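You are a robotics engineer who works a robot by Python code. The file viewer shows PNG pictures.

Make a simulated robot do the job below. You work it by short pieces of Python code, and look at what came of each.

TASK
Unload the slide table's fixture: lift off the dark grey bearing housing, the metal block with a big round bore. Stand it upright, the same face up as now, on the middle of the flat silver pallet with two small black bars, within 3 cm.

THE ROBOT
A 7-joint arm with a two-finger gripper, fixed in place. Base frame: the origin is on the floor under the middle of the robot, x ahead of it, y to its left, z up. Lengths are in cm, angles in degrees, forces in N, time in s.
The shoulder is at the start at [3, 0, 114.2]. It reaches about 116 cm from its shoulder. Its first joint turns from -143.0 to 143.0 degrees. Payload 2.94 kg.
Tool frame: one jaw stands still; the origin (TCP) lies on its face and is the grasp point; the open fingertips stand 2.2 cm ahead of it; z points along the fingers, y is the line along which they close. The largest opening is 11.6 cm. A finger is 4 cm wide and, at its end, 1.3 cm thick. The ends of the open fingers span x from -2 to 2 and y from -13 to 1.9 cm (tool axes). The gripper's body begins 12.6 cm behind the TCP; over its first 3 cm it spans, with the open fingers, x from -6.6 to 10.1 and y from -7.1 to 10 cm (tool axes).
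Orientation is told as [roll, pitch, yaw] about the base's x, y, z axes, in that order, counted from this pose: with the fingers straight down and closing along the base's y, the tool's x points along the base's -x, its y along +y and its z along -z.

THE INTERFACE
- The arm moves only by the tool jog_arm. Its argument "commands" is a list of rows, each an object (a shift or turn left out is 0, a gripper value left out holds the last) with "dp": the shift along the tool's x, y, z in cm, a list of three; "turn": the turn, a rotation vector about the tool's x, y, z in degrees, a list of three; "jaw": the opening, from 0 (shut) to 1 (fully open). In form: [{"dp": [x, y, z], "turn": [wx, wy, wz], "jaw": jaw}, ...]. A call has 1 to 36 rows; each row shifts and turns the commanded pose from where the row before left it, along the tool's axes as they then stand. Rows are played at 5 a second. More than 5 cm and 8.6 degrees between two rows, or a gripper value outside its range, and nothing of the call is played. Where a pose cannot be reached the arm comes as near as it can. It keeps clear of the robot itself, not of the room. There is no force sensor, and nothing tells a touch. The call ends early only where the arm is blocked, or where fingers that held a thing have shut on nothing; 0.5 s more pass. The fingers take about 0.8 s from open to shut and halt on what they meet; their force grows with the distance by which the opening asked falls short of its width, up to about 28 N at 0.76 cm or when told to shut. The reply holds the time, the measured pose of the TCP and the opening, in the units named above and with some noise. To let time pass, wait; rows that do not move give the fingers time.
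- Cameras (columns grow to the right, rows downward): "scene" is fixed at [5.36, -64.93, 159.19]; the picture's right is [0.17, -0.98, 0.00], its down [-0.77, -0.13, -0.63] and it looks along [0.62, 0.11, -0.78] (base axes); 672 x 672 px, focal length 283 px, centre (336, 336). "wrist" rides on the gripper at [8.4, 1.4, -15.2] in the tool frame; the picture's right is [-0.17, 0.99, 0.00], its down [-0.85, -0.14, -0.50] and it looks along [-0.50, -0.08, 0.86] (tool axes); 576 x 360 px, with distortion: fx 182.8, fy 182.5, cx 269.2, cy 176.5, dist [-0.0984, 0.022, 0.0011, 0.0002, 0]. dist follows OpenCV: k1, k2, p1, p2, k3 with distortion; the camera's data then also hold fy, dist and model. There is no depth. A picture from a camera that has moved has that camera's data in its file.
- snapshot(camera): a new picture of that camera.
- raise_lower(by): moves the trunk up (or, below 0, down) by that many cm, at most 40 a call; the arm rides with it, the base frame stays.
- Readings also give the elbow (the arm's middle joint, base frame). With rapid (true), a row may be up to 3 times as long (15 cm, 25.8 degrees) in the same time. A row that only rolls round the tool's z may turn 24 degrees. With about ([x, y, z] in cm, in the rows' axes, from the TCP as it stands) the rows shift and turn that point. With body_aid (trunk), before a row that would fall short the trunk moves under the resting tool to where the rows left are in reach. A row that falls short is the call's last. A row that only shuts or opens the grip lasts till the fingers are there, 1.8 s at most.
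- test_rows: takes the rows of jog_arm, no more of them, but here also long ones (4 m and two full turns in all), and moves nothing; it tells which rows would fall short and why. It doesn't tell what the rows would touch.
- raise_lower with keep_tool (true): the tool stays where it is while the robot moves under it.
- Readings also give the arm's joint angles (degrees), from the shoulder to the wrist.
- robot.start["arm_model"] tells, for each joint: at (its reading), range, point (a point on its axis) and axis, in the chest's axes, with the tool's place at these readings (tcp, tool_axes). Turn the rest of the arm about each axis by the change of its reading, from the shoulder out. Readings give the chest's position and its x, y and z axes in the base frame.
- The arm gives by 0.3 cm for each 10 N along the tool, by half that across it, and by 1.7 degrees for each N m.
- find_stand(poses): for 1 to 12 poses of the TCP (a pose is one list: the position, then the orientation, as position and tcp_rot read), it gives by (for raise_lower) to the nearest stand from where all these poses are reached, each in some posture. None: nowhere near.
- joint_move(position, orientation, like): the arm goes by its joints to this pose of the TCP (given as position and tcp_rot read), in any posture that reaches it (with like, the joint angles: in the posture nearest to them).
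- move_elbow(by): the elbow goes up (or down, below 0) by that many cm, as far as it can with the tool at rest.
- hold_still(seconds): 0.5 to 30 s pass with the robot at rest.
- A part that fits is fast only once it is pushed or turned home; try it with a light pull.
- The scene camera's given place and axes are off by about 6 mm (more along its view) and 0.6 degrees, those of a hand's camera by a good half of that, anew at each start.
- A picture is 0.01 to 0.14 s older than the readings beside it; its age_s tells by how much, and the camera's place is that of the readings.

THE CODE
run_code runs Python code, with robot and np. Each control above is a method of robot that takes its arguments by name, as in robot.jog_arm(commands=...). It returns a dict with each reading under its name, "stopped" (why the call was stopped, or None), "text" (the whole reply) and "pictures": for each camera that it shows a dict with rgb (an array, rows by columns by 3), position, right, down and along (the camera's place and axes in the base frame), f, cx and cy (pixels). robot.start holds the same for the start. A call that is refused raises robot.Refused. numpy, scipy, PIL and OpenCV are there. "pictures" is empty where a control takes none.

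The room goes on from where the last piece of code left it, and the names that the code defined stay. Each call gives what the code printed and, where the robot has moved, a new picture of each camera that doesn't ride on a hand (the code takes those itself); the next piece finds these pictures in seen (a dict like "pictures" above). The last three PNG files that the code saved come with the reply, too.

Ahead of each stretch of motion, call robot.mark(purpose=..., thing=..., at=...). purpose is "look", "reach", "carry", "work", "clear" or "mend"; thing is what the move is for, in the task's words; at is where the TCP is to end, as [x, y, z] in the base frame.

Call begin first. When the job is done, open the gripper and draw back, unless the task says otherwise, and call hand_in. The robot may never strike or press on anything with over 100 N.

Request:
begin()

```text
The code runs in /workdir/runs/start0.
clock: 0.0
position: [55.58, -7.99, 110.94]
tcp_rot: [0.0, 0.0, 0.0]
finger_gap: 11.56
joint angles: [4.5, 12.0, 4.2, 21.3, -8.0, 19.6, -5.3]
elbow: [37.95, -6.28, 156.08]
trunk travel left (down, up): [-32.0, 17.0]
chest position: [0.26, -0.07, 122.69]
chest axes: [[1.0, -0.0002, -0.0019], [0.0002, 1.0, 0.0003], [0.0019, -0.0003, 1.0]]
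at 0 s; pictures: scene
```

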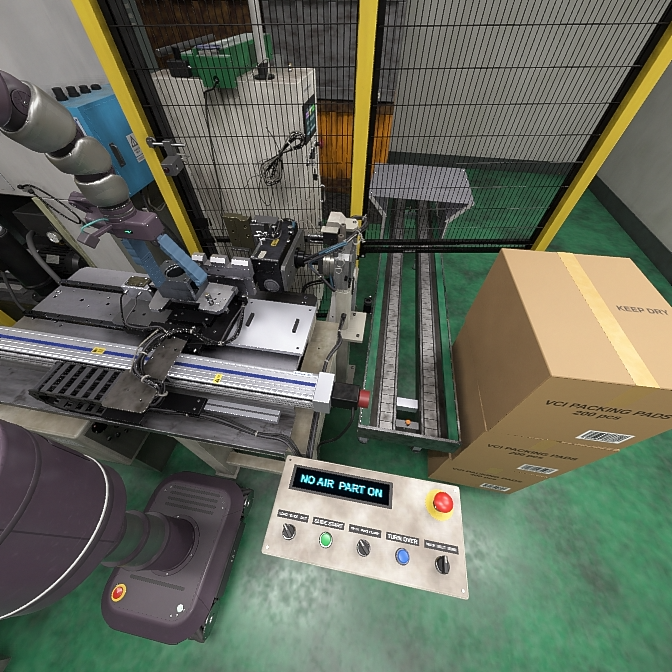

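```python
from PIL import Image
import cv2
print({k:v for k,v in robot.start.items() if k not in('pictures',)})
s=robot.snapshot(camera='scene'); w=robot.snapshot(camera='wrist')
S=s['pictures']['scene']; W=w['pictures']['wrist']
print({k:v for k,v in S.items() if k!='rgb'}); print({k:v for k,v in W.items() if k!='rgb'})
def crop(P,box,k,name):
    im=Image.fromarray(P['rgb']).crop(box); im=im.resize((im.width*k,im.height*k),Image.BICUBIC); im.save(name)
crop(S,(100,200,380,420),4,'a.png')
crop(S,(250,440,480,610),4,'b.png')
crop(W,(0,0,576,360),2,'c.png')
```

```text
{'stopped': None, 'text': 'clock: 0.0\nposition: [55.58, -7.99, 110.94]\ntcp_rot: [0.0, 0.0, 0.0]\nfinger_gap: 11.56\njoint angles: [4.5, 12.0, 4.2, 21.3, -8.0, 19.6, -5.3]\nelbow: [37.95, -6.28, 156.08]\ntrunk travel left (down, up): [-32.0, 17.0]\nchest position: [0.26, -0.07, 122.69]\nchest axes: [[1.0, -0.0002, -0.0019], [0.0002, 1.0, 0.0003], [0.0019, -0.0003, 1.0]]', 'clock': 0.0, 'position': [55.58, -7.99, 110.94], 'tcp_rot': [0.0, 0.0, 0.0], 'finger_gap': 11.56, 'joint angles': [4.5, 12.0, 4.2, 21.3, -8.0, 19.6, -5.3], 'elbow': [37.95, -6.28, 156.08], 'trunk travel left (down, up)': [-32.0, 17.0], 'chest position': [0.26, -0.07, 122.69], 'chest axes': [[1.0, -0.0002, -0.0019], [0.0002, 1.0, 0.0003], [0.0019, -0.0003, 1.0]], 'arm_model': {'at': [4.53, 11.95, 4.23, 21.34, -8.01, 19.56, -5.31], 'range': [[-141.0, 141.0], [-24.0, 37.0], [-36.0, 36.0], [-17.0, 37.0], [-164.0, 164.0], [-39.0, 39.0], [-172.0, 172.0]], 'point': [[2.79, 0.04, -8.4], [6.91, -0.28, 13.01], [14.8, -1.41, 24.07], [37.46, -6.32, 33.33], [43.27, -6.87, 29.8], [55.05, -7.97, 14.95], [55.07, -7.97, 8.95]], 'axis': [[0.0019, -0.0003, -1.0], [0.2367, 2.9906, -0.0006], [1.6179, -0.1283, -1.1687], [0.6549, 3.9171, 0.4766], [0.8521, -0.0795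, -0.5174], [0.2785, 2.987, -0.0004], [0.0029, -0.0004, -1.0]], 'slides': [False, False, False, False, False, False, False], 'tcp': [55.13, -7.98, -11.35], 'tool_axes': [[-1.0, 0.0002, -0.0029], [0.0002, 1.0, -0.0004], [0.0029, -0.0004, -1.0]]}}
{'position': array([  5.36, -64.93, 159.19]), 'right': array([ 0.1727, -0.985 ,  0.    ]), 'down': array([-0.7657, -0.1343, -0.629 ]), 'along': array([ 0.6195,  0.1086, -0.7774]), 'f': 282.7, 'cx': 336.0, 'cy': 336.0, 'age_s': 0.039}
{'position': array([ 47.17,  -6.67, 126.24]), 'right': array([1.652e-01, 9.863e-01, 6.000e-04]), 'down': array([ 0.8535, -0.1432,  0.5011]), 'along': array([ 0.4943, -0.0823, -0.8654]), 'f': 182.8, 'cx': 269.2, 'cy': 176.5, 'fy': 182.5, 'dist': array([-0.0984,  0.022 ,  0.0011,  0.0002,  0.    ]), 'model': 'radial', 'age_s': 0.027}
at 0 s; pictures: a.png, b.png, c.png
```

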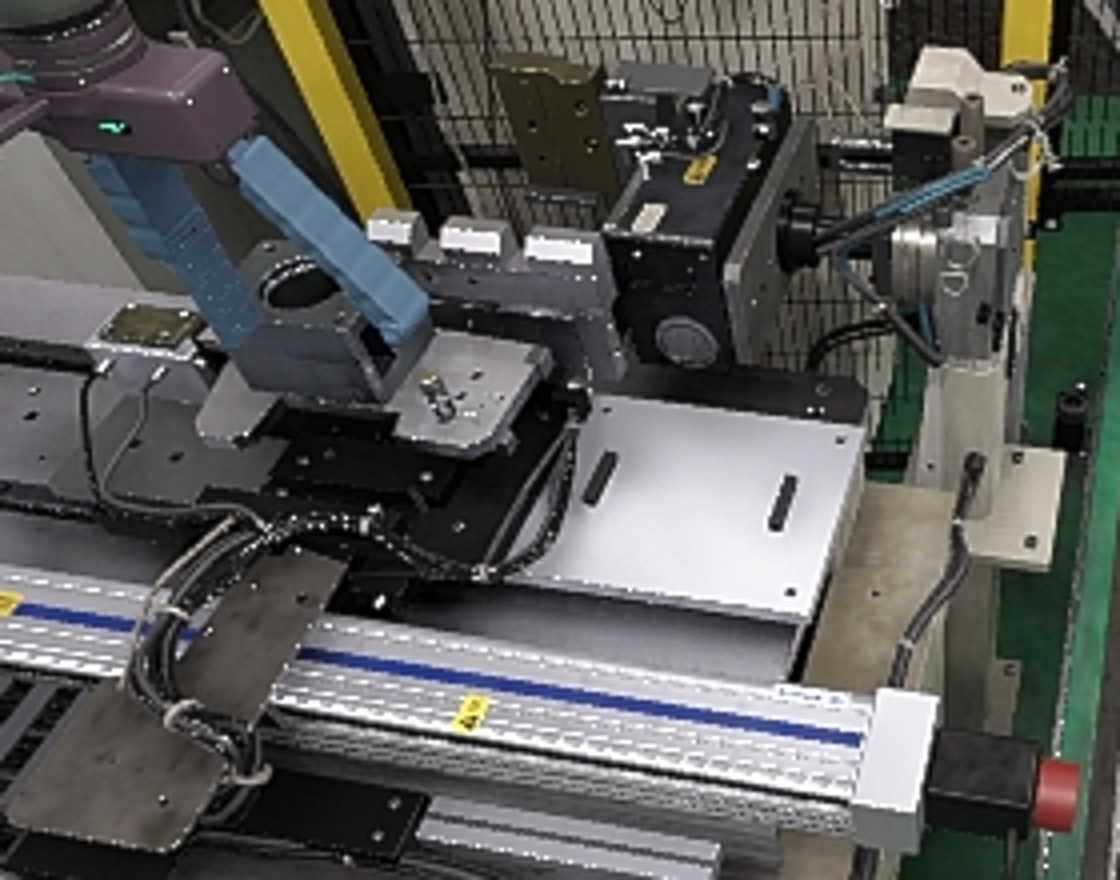

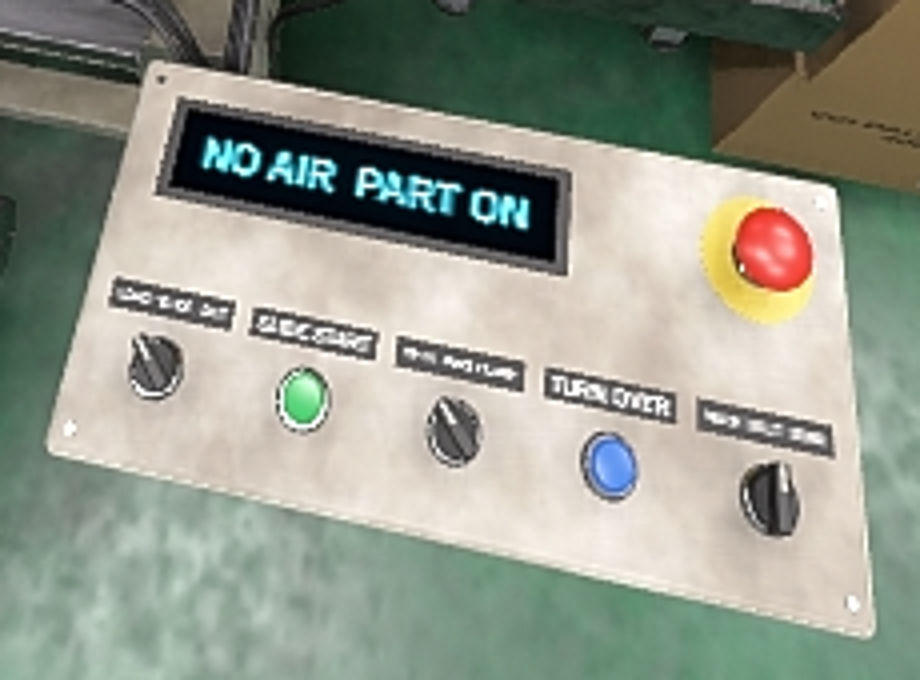

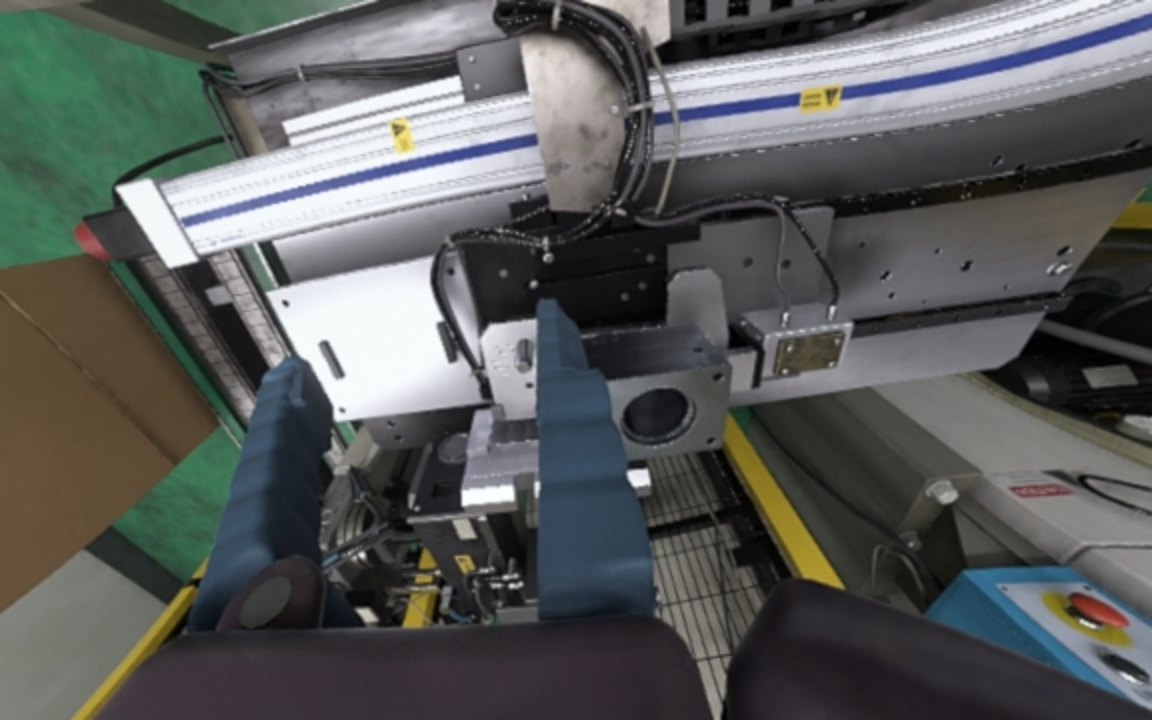

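```python
from PIL import ImageDraw
def avg(cam,n=6):
    L=[robot.snapshot(camera=cam)['pictures'][cam] for _ in range(n)]
    P=dict(L[-1]); P['rgb']=np.mean([l['rgb'].astype(float) for l in L],0).round().astype(np.uint8)
    for k in('position','right','down','along'): P[k]=np.mean([np.array(l[k]) for l in L],0)
    return P
def crop(P,box,k,name,g=1.0,grid=10,pts=None):
    a=(255*(P['rgb']/255.)**g).astype(np.uint8)
    im=Image.fromarray(a).crop(box); im=im.resize((im.width*k,im.height*k),Image.BICUBIC)
    d=ImageDraw.Draw(im)
    if grid:
        for x in range((box[0]//grid+1)*grid,box[2],grid):
            X=(x-box[0]+.5)*k; d.line([X,0,X,8],fill='yellow'); d.text((X+2,8),str(x),fill='yellow')
        for y in range((box[1]//grid+1)*grid,box[3],grid):
            Y=(y-box[1]+.5)*k; d.line([0,Y,8,Y],fill='yellow'); d.text((10,Y-5),str(y),fill='yellow')
    if pts is not None:
        for p in pts:
            X=(p[0]-box[0]+.5)*k;Y=(p[1]-box[1]+.5)*k; d.ellipse([X-2,Y-2,X+2,Y+2],fill='red')
    im.save(name)
S=avg('scene');W=avg('wrist')
S0,W0=S,W
crop(S,(135,240,255,330),10,'a.png',g=.7)
crop(W,(230,120,390,260),7,'b.png',g=.7)
crop(S,(225,280,335,375),10,'c.png')
```

```text
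at 0 s; pictures: a.png, b.png, c.png
```

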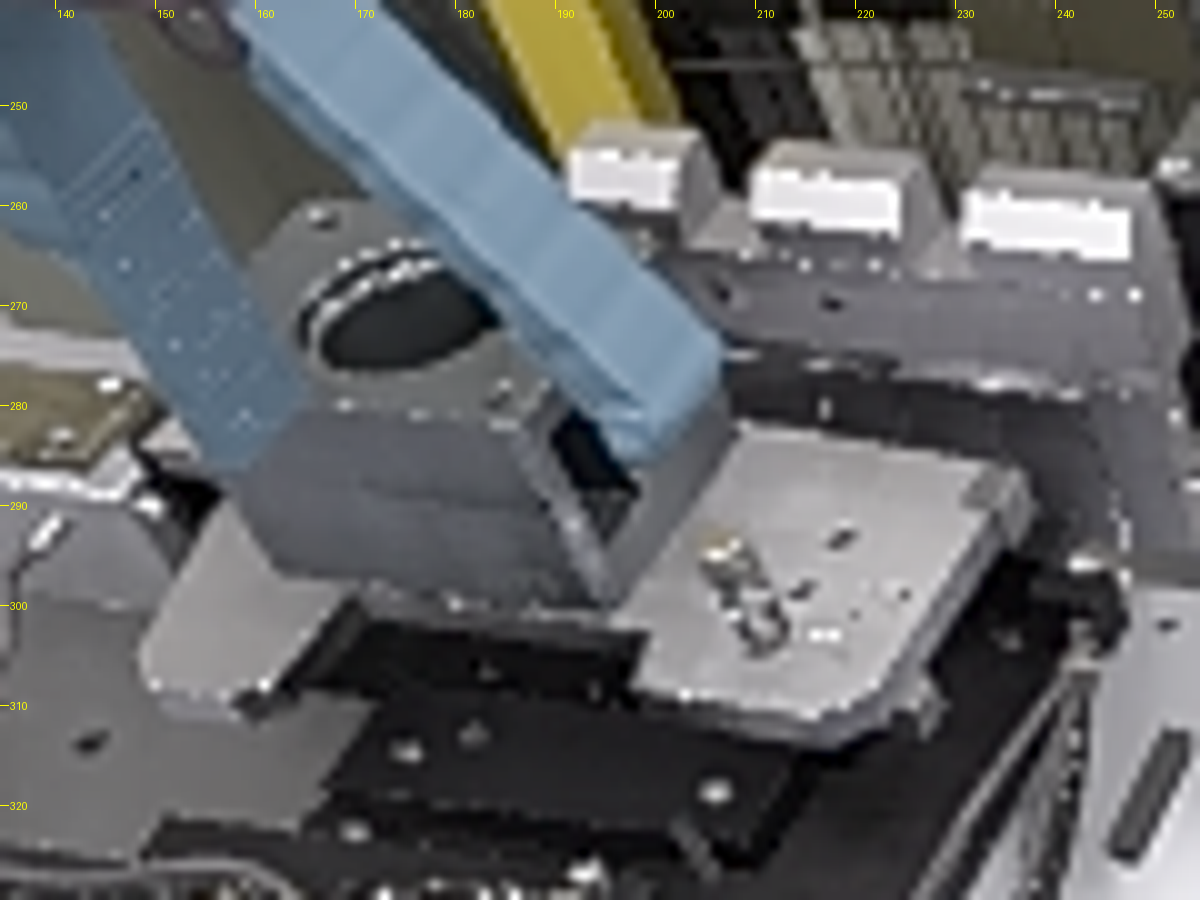

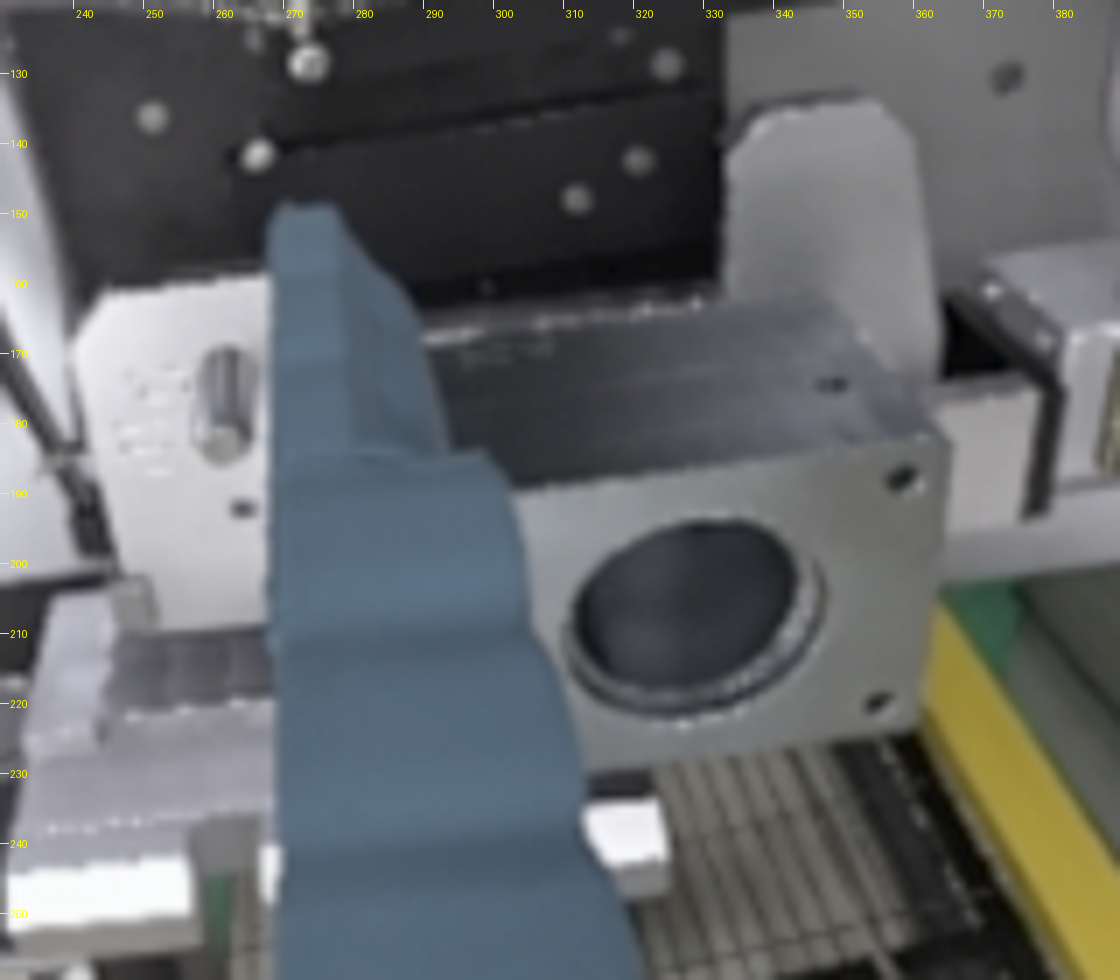

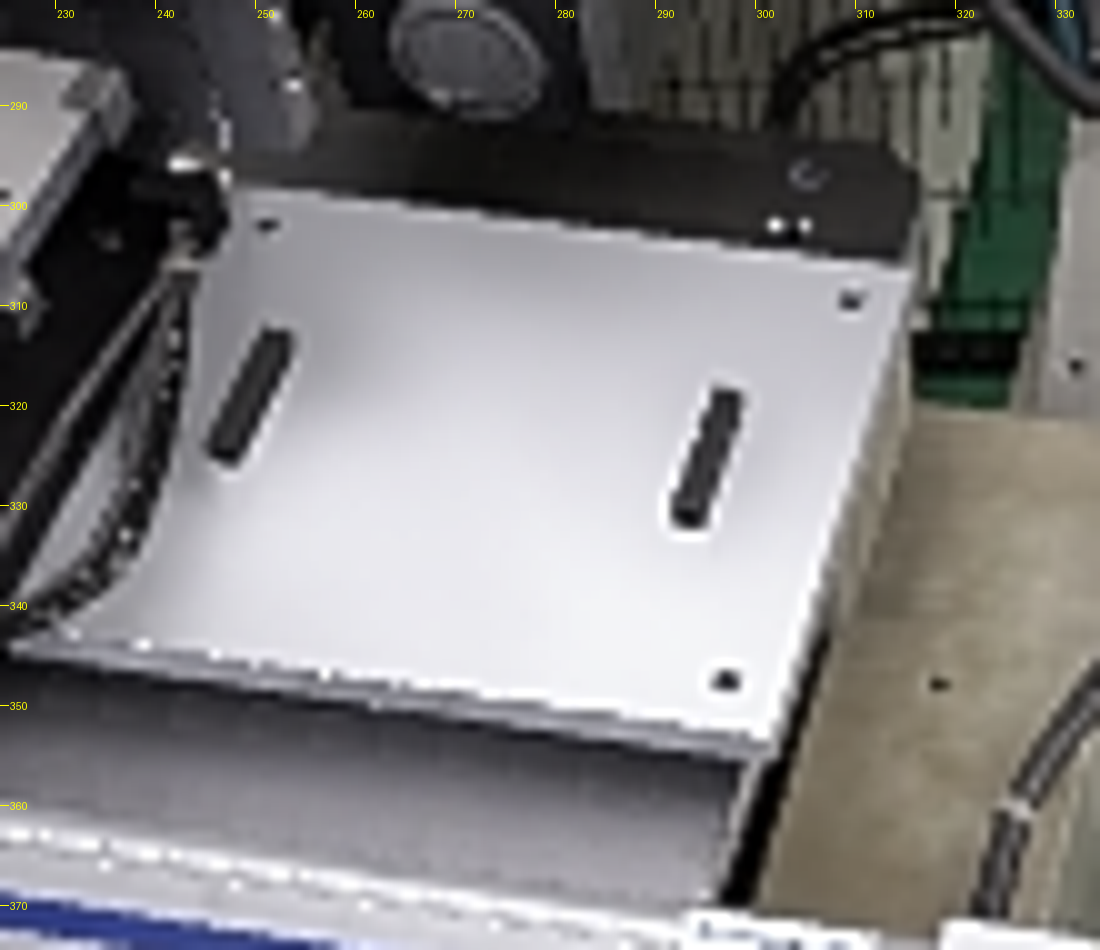

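```python
crop(W,(125,115,255,225),9,'a.png')
def ray(P,uv):
    f=P['f'];fy=P.get('fy',f)
    if 'dist' in P:
        K=np.array([[f,0,P['cx']],[0,fy,P['cy']],[0,0,1.]])
        x,y=cv2.undistortPointsIter(np.array([[uv]],float),K,np.array(P['dist'],float),None,None,(3,100,1e-9))[0,0]
    else: x=(uv[0]-P['cx'])/f;y=(uv[1]-P['cy'])/f
    d=x*np.array(P['right'])+y*np.array(P['down'])+np.array(P['along'])
    return np.array(P['position'],float),d/np.linalg.norm(d)
def proj(P,X):
    v=np.atleast_2d(X)-P['position']; c=np.c_[v@P['right'],v@P['down'],v@P['along']]
    f=P['f'];fy=P.get('fy',f);K=np.array([[f,0,P['cx']],[0,fy,P['cy']],[0,0,1.]])
    return cv2.projectPoints(c,np.zeros(3),np.zeros(3),K,np.array(P.get('dist',np.zeros(5)),float))[0][:,0]
def tri(*obs):
    A=np.zeros((3,3));b=np.zeros(3);R=[ray(P,uv) for P,uv in obs]
    for o,d in R: M=np.eye(3)-np.outer(d,d);A+=M;b+=M@o
    X=np.linalg.solve(A,b)
    return X.round(2),[round(float(np.linalg.norm(np.cross(X-o,d))),2) for o,d in R]
def onz(P,uv,z):
    o,d=ray(P,uv);return (o+d*(z-o[2])/d[2]).round(2)
print('bore',tri((S,(175,270.2)),(W,(328.8,207.8))))
print('hole far left',tri((S,(166.7,261.4)),(W,(355,220))))
print('pin top',tri((S,(207,294.5)),(W,(261.3,183))))
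print('plate hole',tri((S,(218.6,293.3)),(W,(264,192.2))))
print('screw',tri((S,(206,318.6)),(W,(251.3,136.2))),tri((S,(206,318.6)),(W,(266.2,141.6))))
print('screw',tri((S,(175.3,314.5)),(W,(320.6,142.5))),tri((S,(182,313)),(W,(312,148))),tri((S,(170,322.7)),(W,(324.8,128.6))))
```

```text
bore (array([ 70.73,   0.68, 100.08]), [0.1, 0.1])
hole far left (array([ 74.65,   5.9 , 100.18]), [0.01, 0.01])
pin top (array([ 65.87, -11.37,  95.68]), [0.03, 0.03])
plate hole (array([ 70.8 , -11.82,  91.81]), [0.05, 0.05])
screw (array([ 58.31, -12.4 ,  91.34]), [0.91, 0.91]) (array([60.98, -9.89, 88.06]), [0.85, 0.85])
screw (array([62.93,  2.6 , 86.63]), [0.07, 0.07]) (array([63.92,  0.54, 86.74]), [0.07, 0.07]) (array([60.43,  4.12, 84.75]), [0.09, 0.09])
at 0 s; pictures: a.png
```

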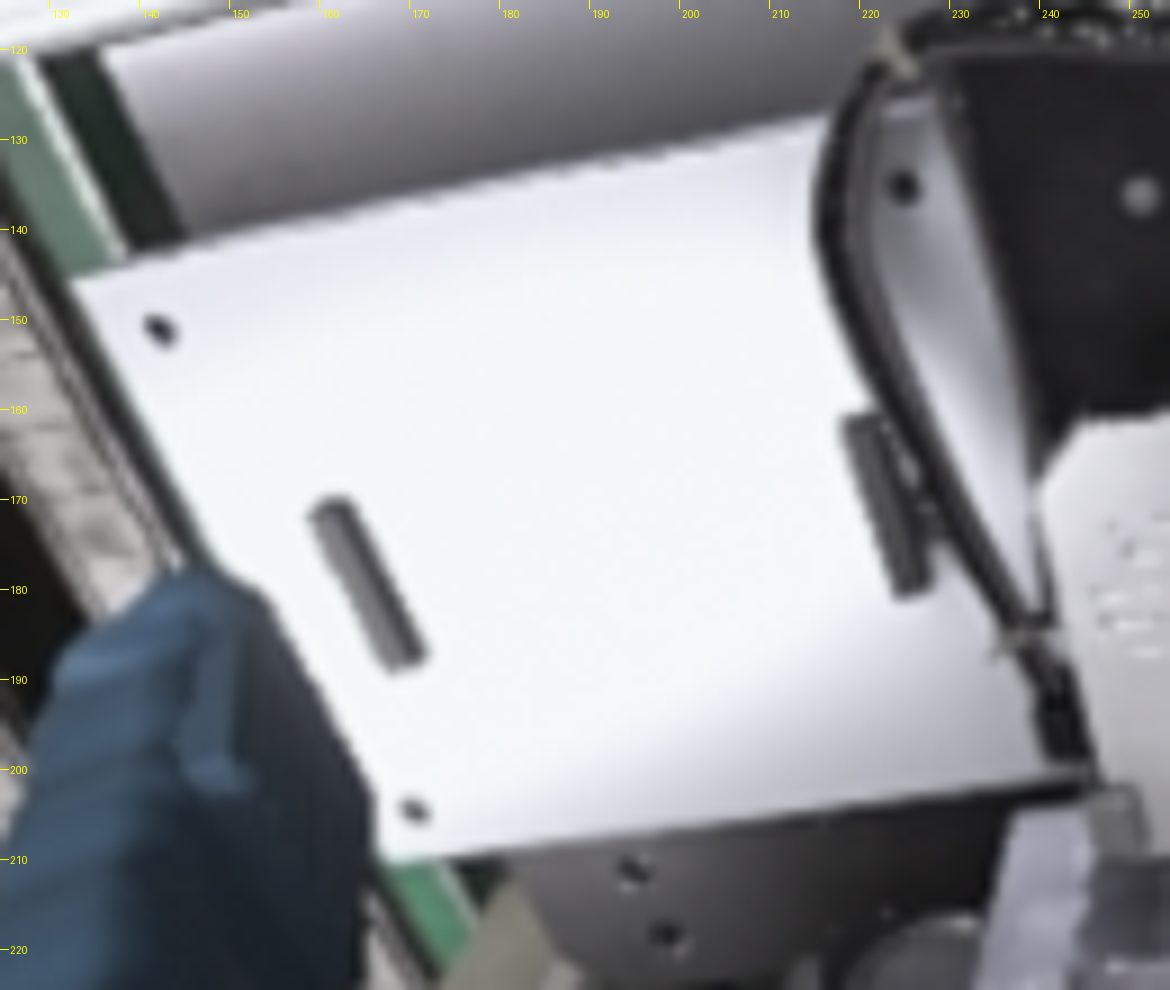

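```python
print('pal hole near right',tri((S,(297.2,347.4)),(W,(142.3,151.2))))
print('pal hole far right',tri((S,(309.5,309.5)),(W,(170.6,204.6))))
print('corner nr',tri((S,(301.5,353.3)),(W,(132.5,145.7))))
print('corner fr',tri((S,(315.5,306.3)),(W,(166.5,210.3))))
print('bar R',tri((S,(295.2,325.2)),(W,(165.3,179.4))))
print('bar L',tri((S,(249.6,319.2)),(W,(223,170.7))))
for z in (80,81,82,83):
    print(z,'holes',onz(S,(251.2,301.9),z),onz(W,(224.9,135.3),z),onz(S,(297.2,347.4),z),onz(W,(142.3,151.2),z))
z=100.1
print('top W',[onz(W,p,z) for p in [(364.8,182),(360.8,223.8),(304,189.8),(314,229.6),(358.3,187.8),(355,220)]])
print('bore W',[onz(W,p,z) for p in [(310,211),(347.5,204),(331,193.5),(326,222.5)]])
print('top S',[onz(S,p,z) for p in [(186,282.5),(166,280),(165,259.3),(185,279),(190,277)]])
for z in (91,91.8,92.5):
  print('bot',z,[onz(S,p,z) for p in [(162,296.7),(195,300.7),(208,282)]],onz(W,(347,161.5),z))
```

```text
pal hole near right (array([ 58.62, -42.4 ,  83.36]), [0.09, 0.09])
pal hole far right (array([ 76.57, -42.38,  83.32]), [0.05, 0.05])
corner nr (array([ 56.66, -44.39,  83.25]), [0.04, 0.04])
corner fr (array([ 78.17, -44.36,  83.8 ]), [0.04, 0.04])
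bar R (array([ 67.5 , -39.39,  84.02]), [0.09, 0.09])
bar L (array([ 67.59, -22.46,  83.93]), [0.03, 0.03])
80 holes [ 79.87 -17.49  80.  ] [ 59.38 -20.42  80.  ] [ 61.09 -41.42  80.  ] [ 59.42 -45.12  80.  ]
81 holes [ 78.93 -18.09  81.  ] [ 59.12 -20.12  81.  ] [ 60.38 -41.71  81.  ] [ 59.16 -44.29  81.  ]
82 holes [ 77.99 -18.69  82.  ] [ 58.85 -19.82  82.  ] [ 59.68 -42.01  82.  ] [ 58.89 -43.46  82.  ]
83 holes [ 77.05 -19.29  83.  ] [ 58.59 -19.53  83.  ] [ 58.98 -42.31  83.  ] [ 58.63 -42.63  83.  ]
top W [array([ 65.91,   6.96, 100.1 ]), array([ 76.02,   7.23, 100.1 ]), array([ 65.73,  -3.65, 100.1 ]), array([ 75.84,  -2.28, 100.1 ]), array([ 66.95,   5.9 , 100.1 ]), array([ 74.71,   5.93, 100.1 ])]
bore W [array([ 70.74,  -2.86, 100.1 ]), array([ 70.3 ,   4.16, 100.1 ]), array([ 67.34,   1.05, 100.1 ]), array([ 74.29,   0.14, 100.1 ])]
top S [array([ 65.74,  -5.99, 100.1 ]), array([ 65.76,   0.92, 100.1 ]), array([ 75.75,   7.22, 100.1 ]), array([ 67.27,  -4.82, 100.1 ]), array([ 68.47,  -5.91, 100.1 ])]
bot 91 [array([66.6 ,  7.57, 91.  ]), array([66.73, -4.76, 91.  ]), array([76.7 , -4.73, 91.  ])] [66.37  7.21 91.  ]
bot 91.8 [array([65.88,  6.72, 91.8 ]), array([66.01, -5.47, 91.8 ]), array([75.86, -5.44, 91.8 ])] [65.93  6.89 91.8 ]
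bot 92.5 [array([65.25,  5.97, 92.5 ]), array([65.38, -6.08, 92.5 ]), array([75.13, -6.05, 92.5 ])] [65.55  6.62 92.5 ]
at 0 s; pictures: none, as the robot has not moved
```

```python
tcp=np.array(robot.start['position'])
def t2b(p): p=np.atleast_2d(p); return tcp+p*np.array([-1,1,-1])
pts=t2b([[x,y,z] for x in(-2,2) for y,z in[(0,0),(0,2.2),(-11.6,2.2),(-13,2.2),(-11.6,0)]])
crop(S,(90,190,220,300),9,'a.png',g=.8,pts=proj(S,pts))
crop(W,(80,135,340,330),5,'b.png',g=.55,pts=proj(W,pts))
```

```text
at 0 s; pictures: a.png, b.png
```

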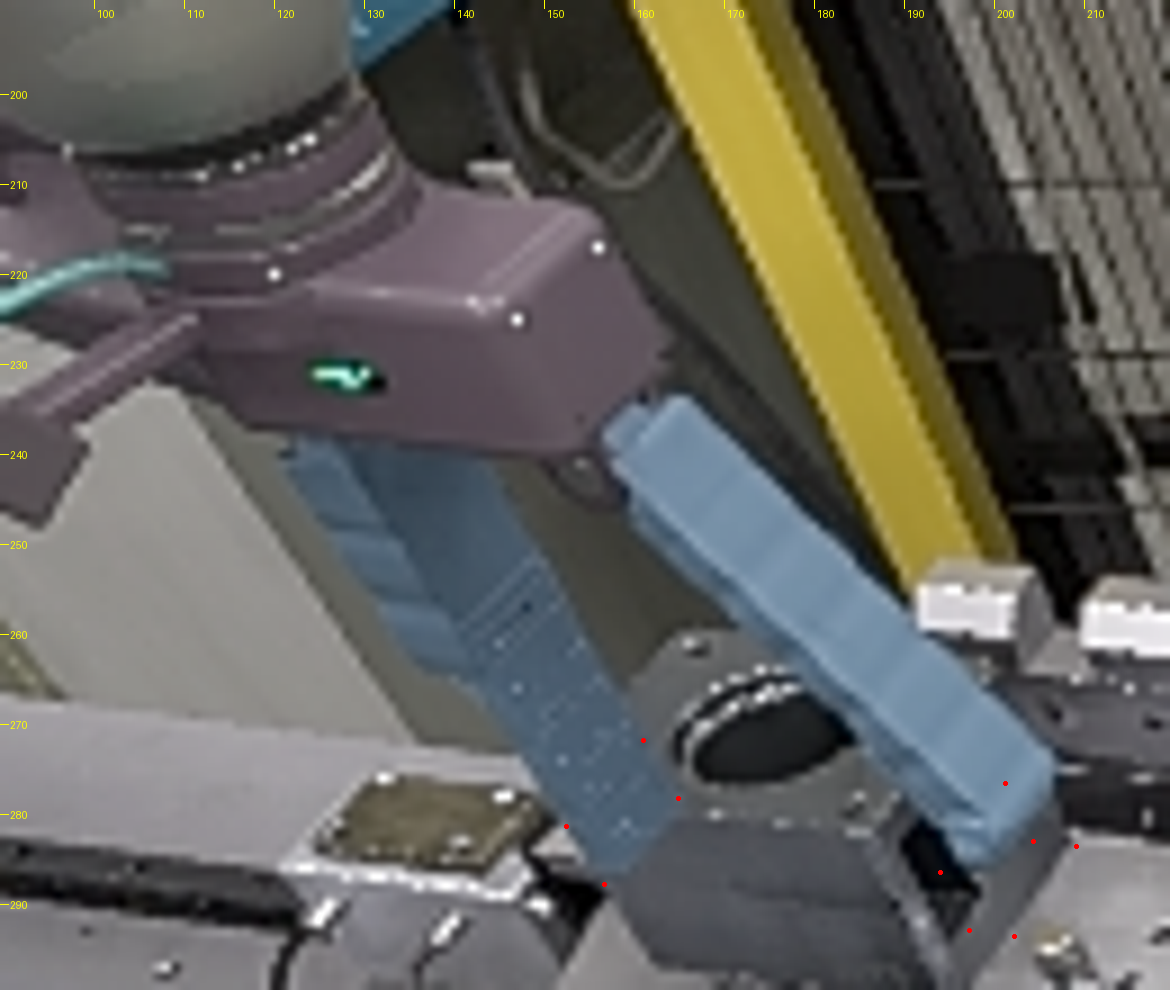

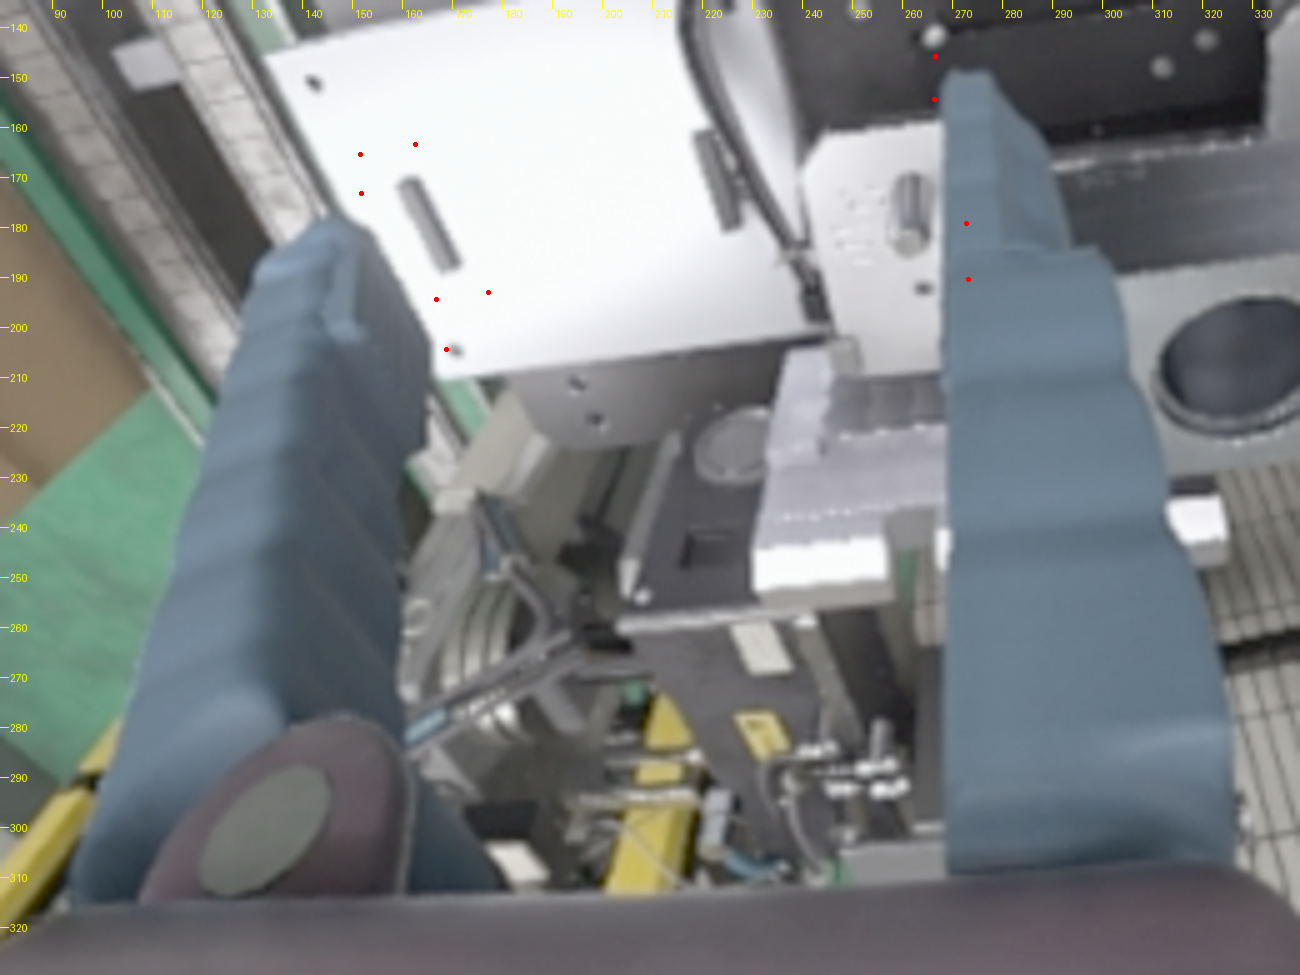

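```python
def b2t(X): return ((np.array(X)-tcp)*np.array([-1,1,-1])).round(2)
for n,a,b in [('pivot',(154,242),(133,300.5)),('tip near',(198,286),(147,178)),('tip far',(206.5,277),(165.5,203)),('fixed tip',(156.5,286.7),(269,149)),('padstep',(194.5,281),(147,201))]:
    X,e=tri((S,a),(W,b));print(n,b2t(X),e)
def onx(P,uv,x):
    o,d=ray(P,uv);return (o+d*(x-o[0])/d[0]).round(2)
print('near side (x=+2) from wrist')
for uv in [(147,178),(151,181),(151,190),(152,202),(146,210),(141,230),(138,250),(135,275),(131,188),(122,220),(110,265),(95,310)]:
    print(uv,b2t(onx(W,uv,tcp[0]-2)))
print('far side (x=-2)')
for uv in [(165.5,203),(164.5,223),(160,228),(159,250),(159,280),(162,290),(180,312)]:
    print(uv,b2t(onx(W,uv,tcp[0]+2)))
print('scene near side')
for uv in [(198,286),(195,284),(188,277),(180,269),(170,258),(160,248)]:
    print(uv,b2t(onx(S,uv,tcp[0]-2)))
print('scene far side')
for uv in [(206.7,278),(206.7,274),(191,259),(166,234)]:
    print(uv,b2t(onx(S,uv,tcp[0]+2)))
crop(W,(110,165,190,245),12,'b.png',g=.5)
```

```text
pivot [  0.98  -6.12 -11.59] [0.01, 0.01]
tip near [  1.55 -12.45   0.08] [0.02, 0.02]
tip far [ -2.42 -12.57   0.61] [0.22, 0.22]
fixed tip [1.67 0.19 2.11] [0.02, 0.02]
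padstep [  0.59 -11.85  -1.52] [0.69, 0.69]
near side (x=+2) from wrist
(147, 178) [  2.   -11.52  -0.98]
(151, 181) [  2.   -10.58  -1.78]
(151, 190) [ 2.   -9.52 -3.47]
(152, 202) [ 2.   -8.31 -5.29]
(146, 210) [ 2.   -8.24 -6.19]
(141, 230) [ 2.   -7.33 -8.13]
(138, 250) [ 2.   -6.53 -9.61]
(135, 275) [  2.    -5.74 -11.02]
(131, 188) [  2.   -12.17  -2.54]
(122, 220) [ 2.   -9.59 -6.97]
(110, 265) [  2.    -7.6  -10.41]
(95, 310) [  2.    -6.58 -12.4 ]
far side (x=-2)
(165.5, 203) [ -2.   -12.21   0.37]
(164.5, 223) [ -2.   -10.52  -3.02]
(160, 228) [ -2.   -10.66  -3.65]
(159, 250) [-2.   -9.34 -6.23]
(159, 280) [-2.   -7.93 -8.81]
(162, 290) [-2.   -7.34 -9.51]
(180, 312) [ -2.    -5.51 -10.84]
scene near side
(198, 286) [  2.   -12.85  -0.35]
(195, 284) [  2.   -12.27  -0.92]
(188, 277) [  2.   -11.28  -3.02]
(180, 269) [  2.   -10.2   -5.32]
(170, 258) [ 2.   -9.07 -8.33]
(160, 248) [  2.    -7.87 -10.87]
scene far side
(206.7, 278) [ -2.   -13.02   0.28]
(206.7, 274) [ -2.   -13.56  -1.12]
(191, 259) [ -2.   -11.01  -5.45]
(166, 234) [ -2.    -7.52 -11.95]
at 0 s; pictures: b.png
```

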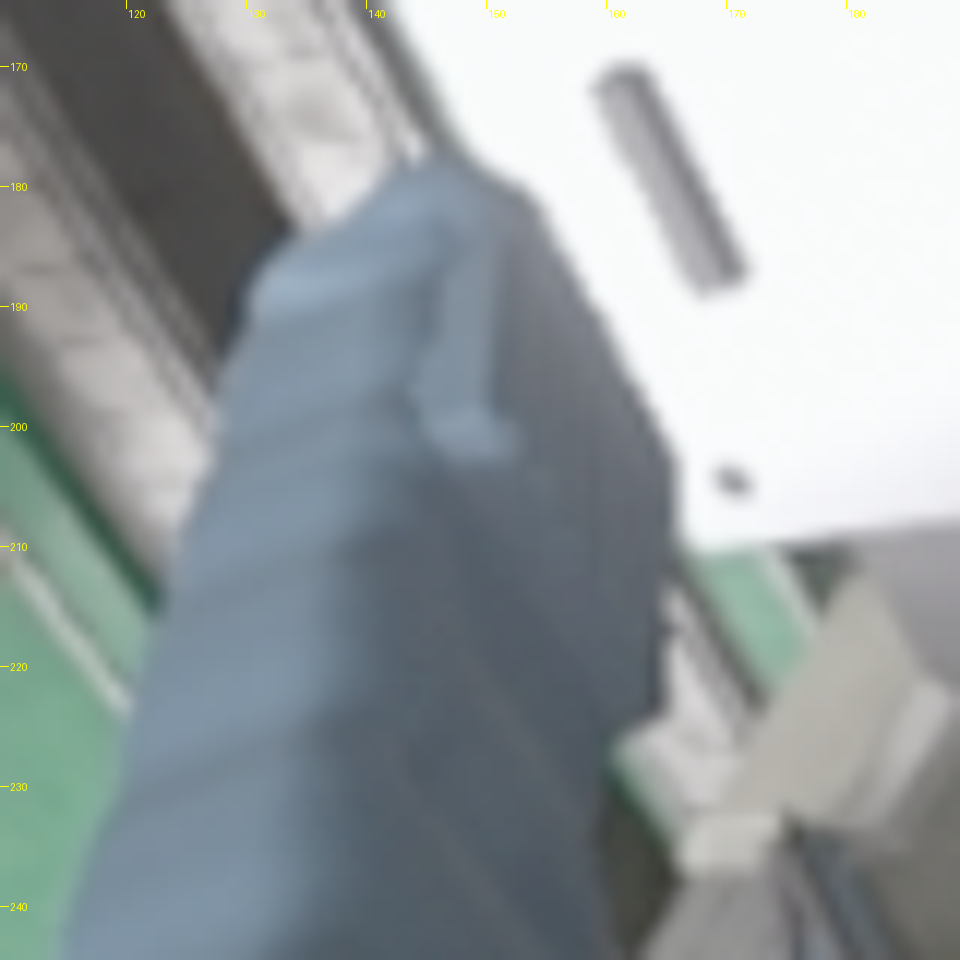

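```python
def ony(P,uv,y):
    o,d=ray(P,uv);return (o+d*(y-o[1])/d[1]).round(2)
print('pocket',[ony(S,p,-5.8) for p in [(189.5,283),(194.5,294),(198.5,288.5),(191.5,280.5),(193,288)]])
print('comb',tri((S,(191.5,254.5)),(W,(325,242))),tri((S,(247.5,260.5)),(W,(231,252))),tri((S,(247.5,265.5)),(W,(231,244.5))))
print('fixed finger outer (x=2):',[b2t(onx(W,p,tcp[0]-1.8)) for p in [(277,149),(279,184),(299,185),(304,195),(305,210),(312,232),(319,250),(324,280),(268,160),(268,210),(269,280)]])
def rect(P,o,u,v,nu,nv,k=50,g=.6):
    U,V=np.meshgrid(np.arange(int(nu*k))/k,np.arange(int(nv*k))/k)
    X=np.array(o)+U.reshape(-1,1)*np.array(u)+V.reshape(-1,1)*np.array(v)
    uv=proj(P,X).reshape(U.shape+(2,)).astype(np.float32)
    a=cv2.remap(P['rgb'],uv[...,0],uv[...,1],cv2.INTER_CUBIC)
    a=(255*(a/255.)**g).astype(np.uint8); im=Image.fromarray(a); d=ImageDraw.Draw(im)
    iu=int(np.argmax(np.abs(u)));iv=int(np.argmax(np.abs(v)))
    for i in range(int(nu)):
        d.text((i*k+2,0),'%g'%(o[iu]+i*u[iu]),fill='yellow')
        for j in range(int(nv)): d.ellipse([i*k-1,j*k-1,i*k+1,j*k+1],fill='yellow')
    for j in range(1,int(nv)): d.text((0,j*k+2),'%g'%(o[iv]+j*v[iv]),fill='yellow')
    return im
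rect(S,[63,-5.8,103],[1,0,0],[0,0,-1],16,14).save('a.png')
rect(W,[79,10,100.1],[0,-1,0],[-1,0,0],19,16).save('b.png')
rect(S,[65.8,10,103],[0,-1,0],[0,0,-1],19,14).save('c.png')
```

```text
pocket [array([67.18, -5.8 , 98.66]), array([66.89, -5.8 , 94.13]), array([69.71, -5.8 , 94.1 ]), array([68.48, -5.8 , 98.63]), array([67.54, -5.8 , 96.21])]
comb (array([8.045e+01, 3.000e-02, 9.973e+01]), [0.05, 0.05]) (array([ 80.2 , -20.9 ,  99.91]), [0.03, 0.03]) (array([ 79.31, -20.89,  98.51]), [0.01, 0.01])
fixed finger outer (x=2): [array([1.8 , 0.99, 1.41]), array([ 1.8 ,  0.89, -4.93]), array([ 1.8 ,  2.17, -5.38]), array([ 1.8 ,  2.31, -6.52]), array([ 1.8 ,  2.15, -7.84]), array([ 1.8 ,  2.21, -9.4 ]), array([  1.8 ,   2.31, -10.41]), array([  1.8 ,   2.21, -11.71]), array([ 1.8 ,  0.12, -0.83]), array([ 1.8 ,  0.15, -7.44]), array([  1.8 ,   0.21, -11.49])]
at 0 s; pictures: a.png, b.png, c.png
```

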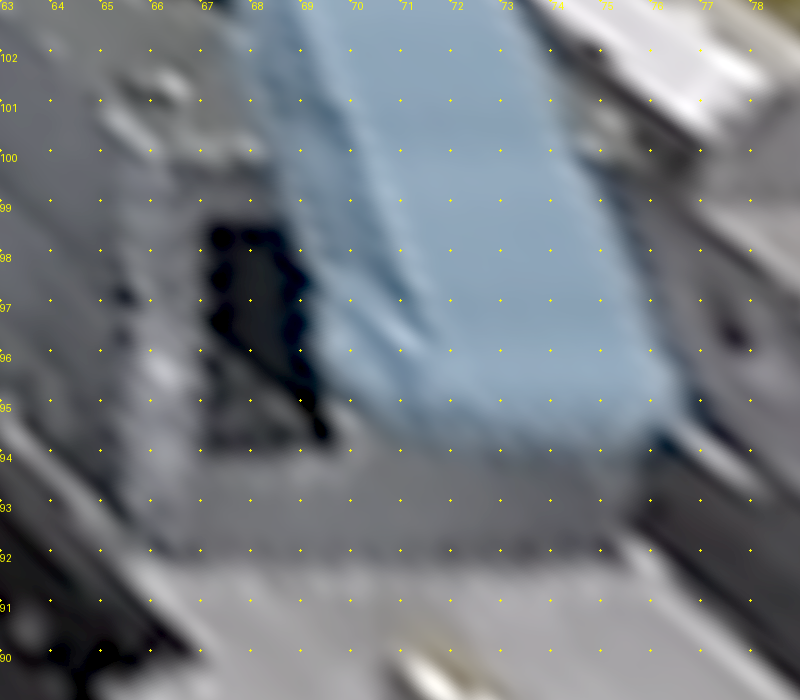

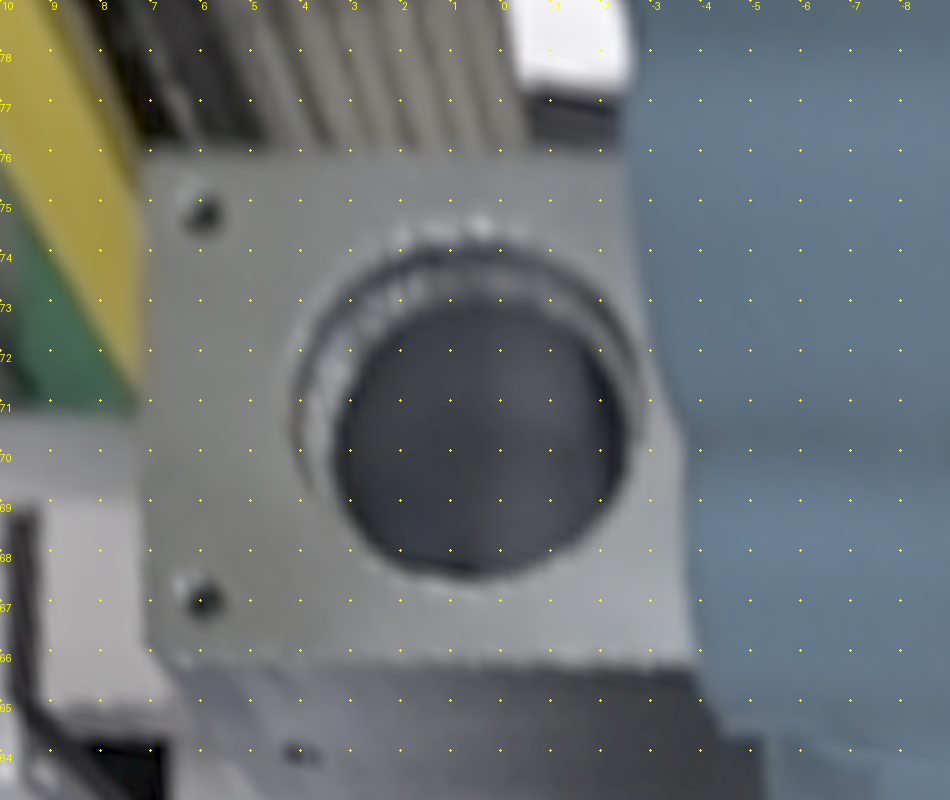

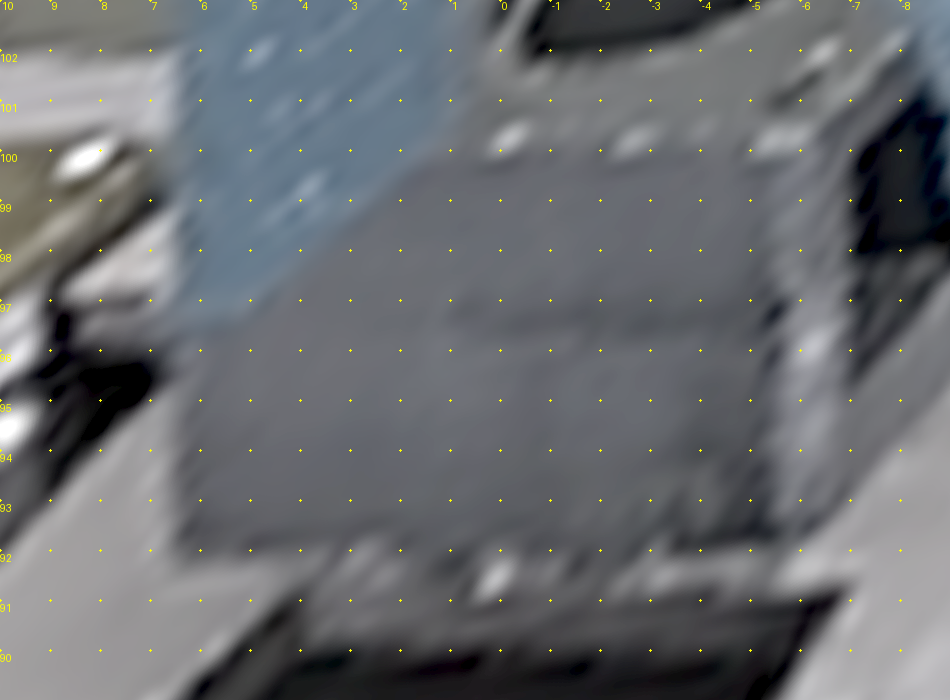

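```python
from scipy.spatial.transform import Rotation as Rot, Slerp
R0=np.diag([-1.,1,-1])
def Rm(rpy): return Rot.from_euler('xyz',rpy,degrees=True).as_matrix()@R0
def rows_from(p,R,poses):
    rows=[]
    for q,Q,j in poses:
        r={'dp':[float(v) for v in R.T@(np.array(q)-p)],'turn':[float(v) for v in Rot.from_matrix(R.T@Q).as_rotvec(degrees=True)]}
        if j is not None: r['jaw']=float(j)
        rows.append(r);p=np.array(q,float);R=Q
    return rows
cmd={'p':tcp.copy(),'R':Rm([0,0,0])}
Q=Rm([0,0,-90])
way=[[70,.6,106],[68.5,.6,96.8],[68.5,.6,106],[65.2,-30.9,104],[65.2,-30.9,88.3],[66.5,-30.9,105]]
print(robot.test_rows(commands=rows_from(cmd['p'],cmd['R'],[(q,Q,None) for q in way]))['text'])
print(robot.find_stand(poses=[q+[0,0,-90] for q in way])['text'])
```

```text
every row is in reach
by: 0.0
at 0 s; pictures: scene
```

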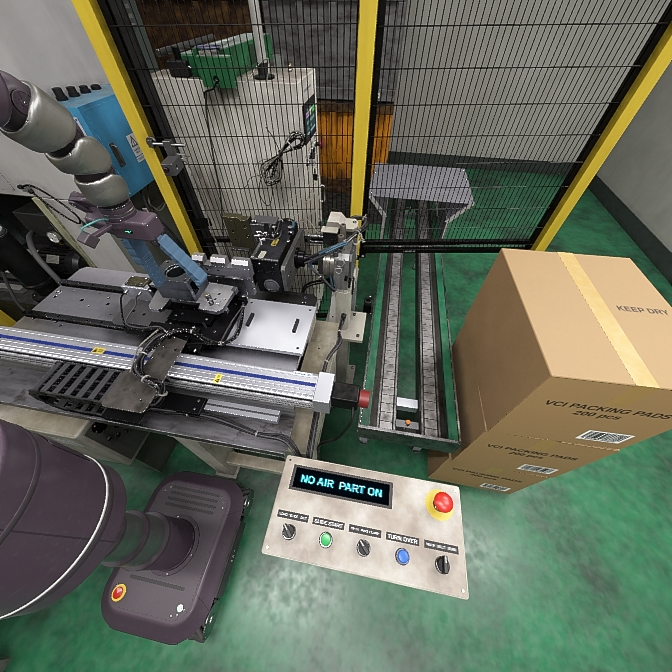

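```python
crop(S,(130,120,370,300),5,'a.png',g=.7)
crop(W,(190,210,430,320),5,'b.png',g=.5)
print(tri((S,(173,163)),(W,(373,276))))
print(tri((S,(270.8,285.5)),(W,(227,224))))
```

```text
(array([ 84.7 ,   3.07, 117.38]), [10.23, 10.23])
(array([ 83.83, -25.58,  86.52]), [0.12, 0.12])
at 0 s; pictures: a.png, b.png
```

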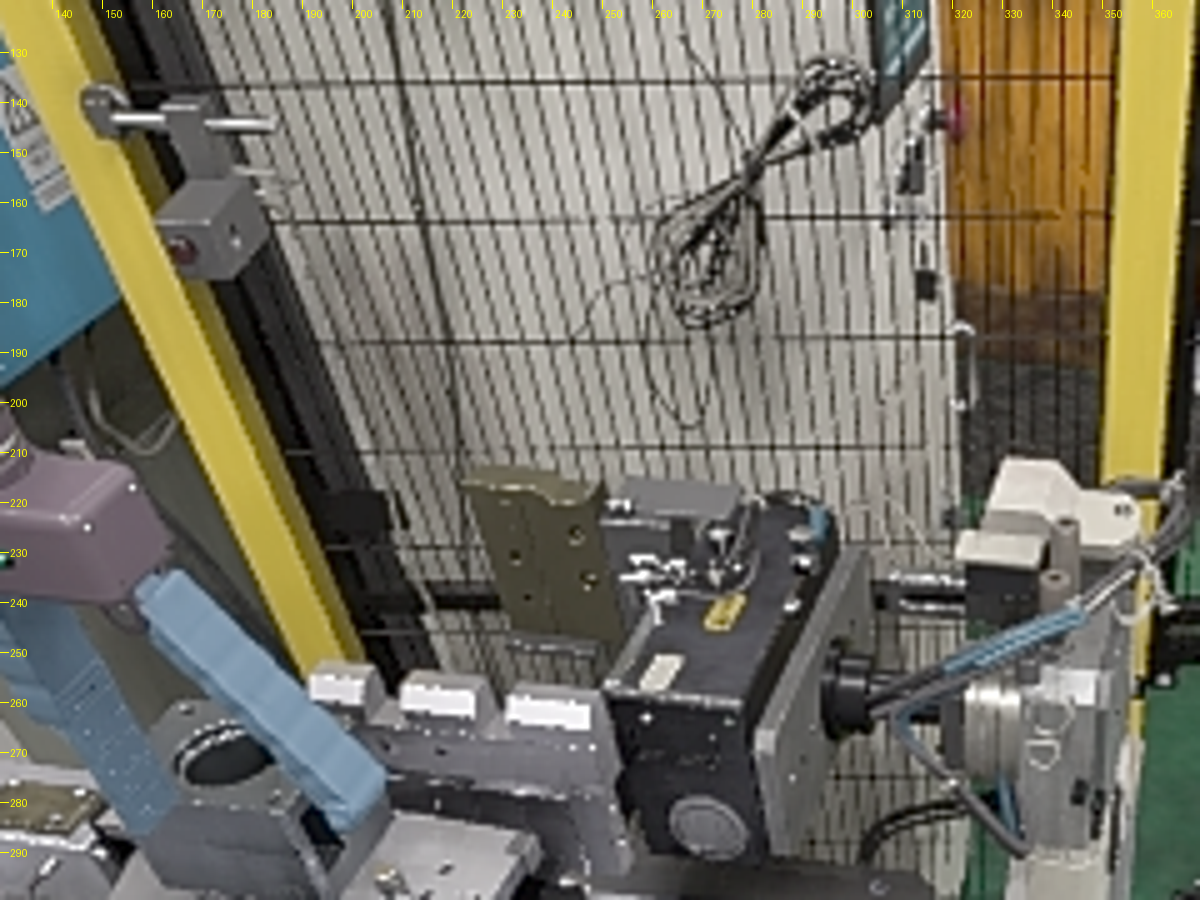

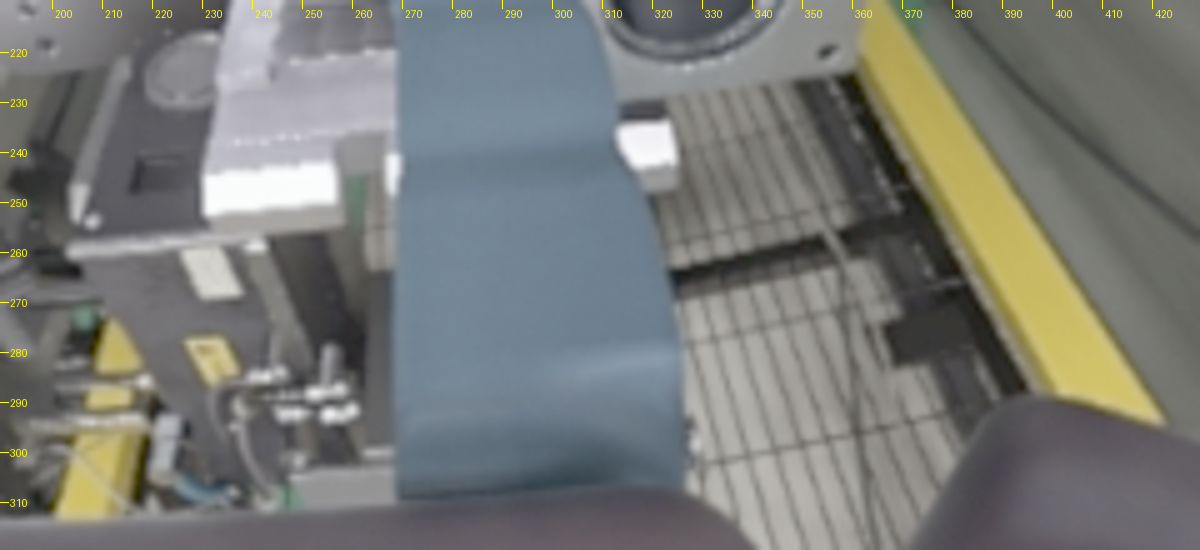

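```python
X,e=tri((S,(200,223)),(W,(375,276)));print(X,e)
for x in (X[0]-5,X[0]-15): print(onx(S,(150,140),x),onx(S,(170,168),x))
print(tri((S,(262,254)),(W,(232,264))),tri((S,(274.5,242)),(W,(232,282))))
```

```text
[123.28  24.1   85.78] [0.19, 0.19]
[118.28  27.63 122.02] [118.28  24.05 112.36]
[108.28  19.43 125.31] [108.28  16.17 116.5 ]
(array([ 87.5 , -23.12,  97.84]), [0.01, 0.01]) (array([ 95.4 , -25.38,  98.08]), [0.04, 0.04])
at 0 s; pictures: none, as the robot has not moved
```

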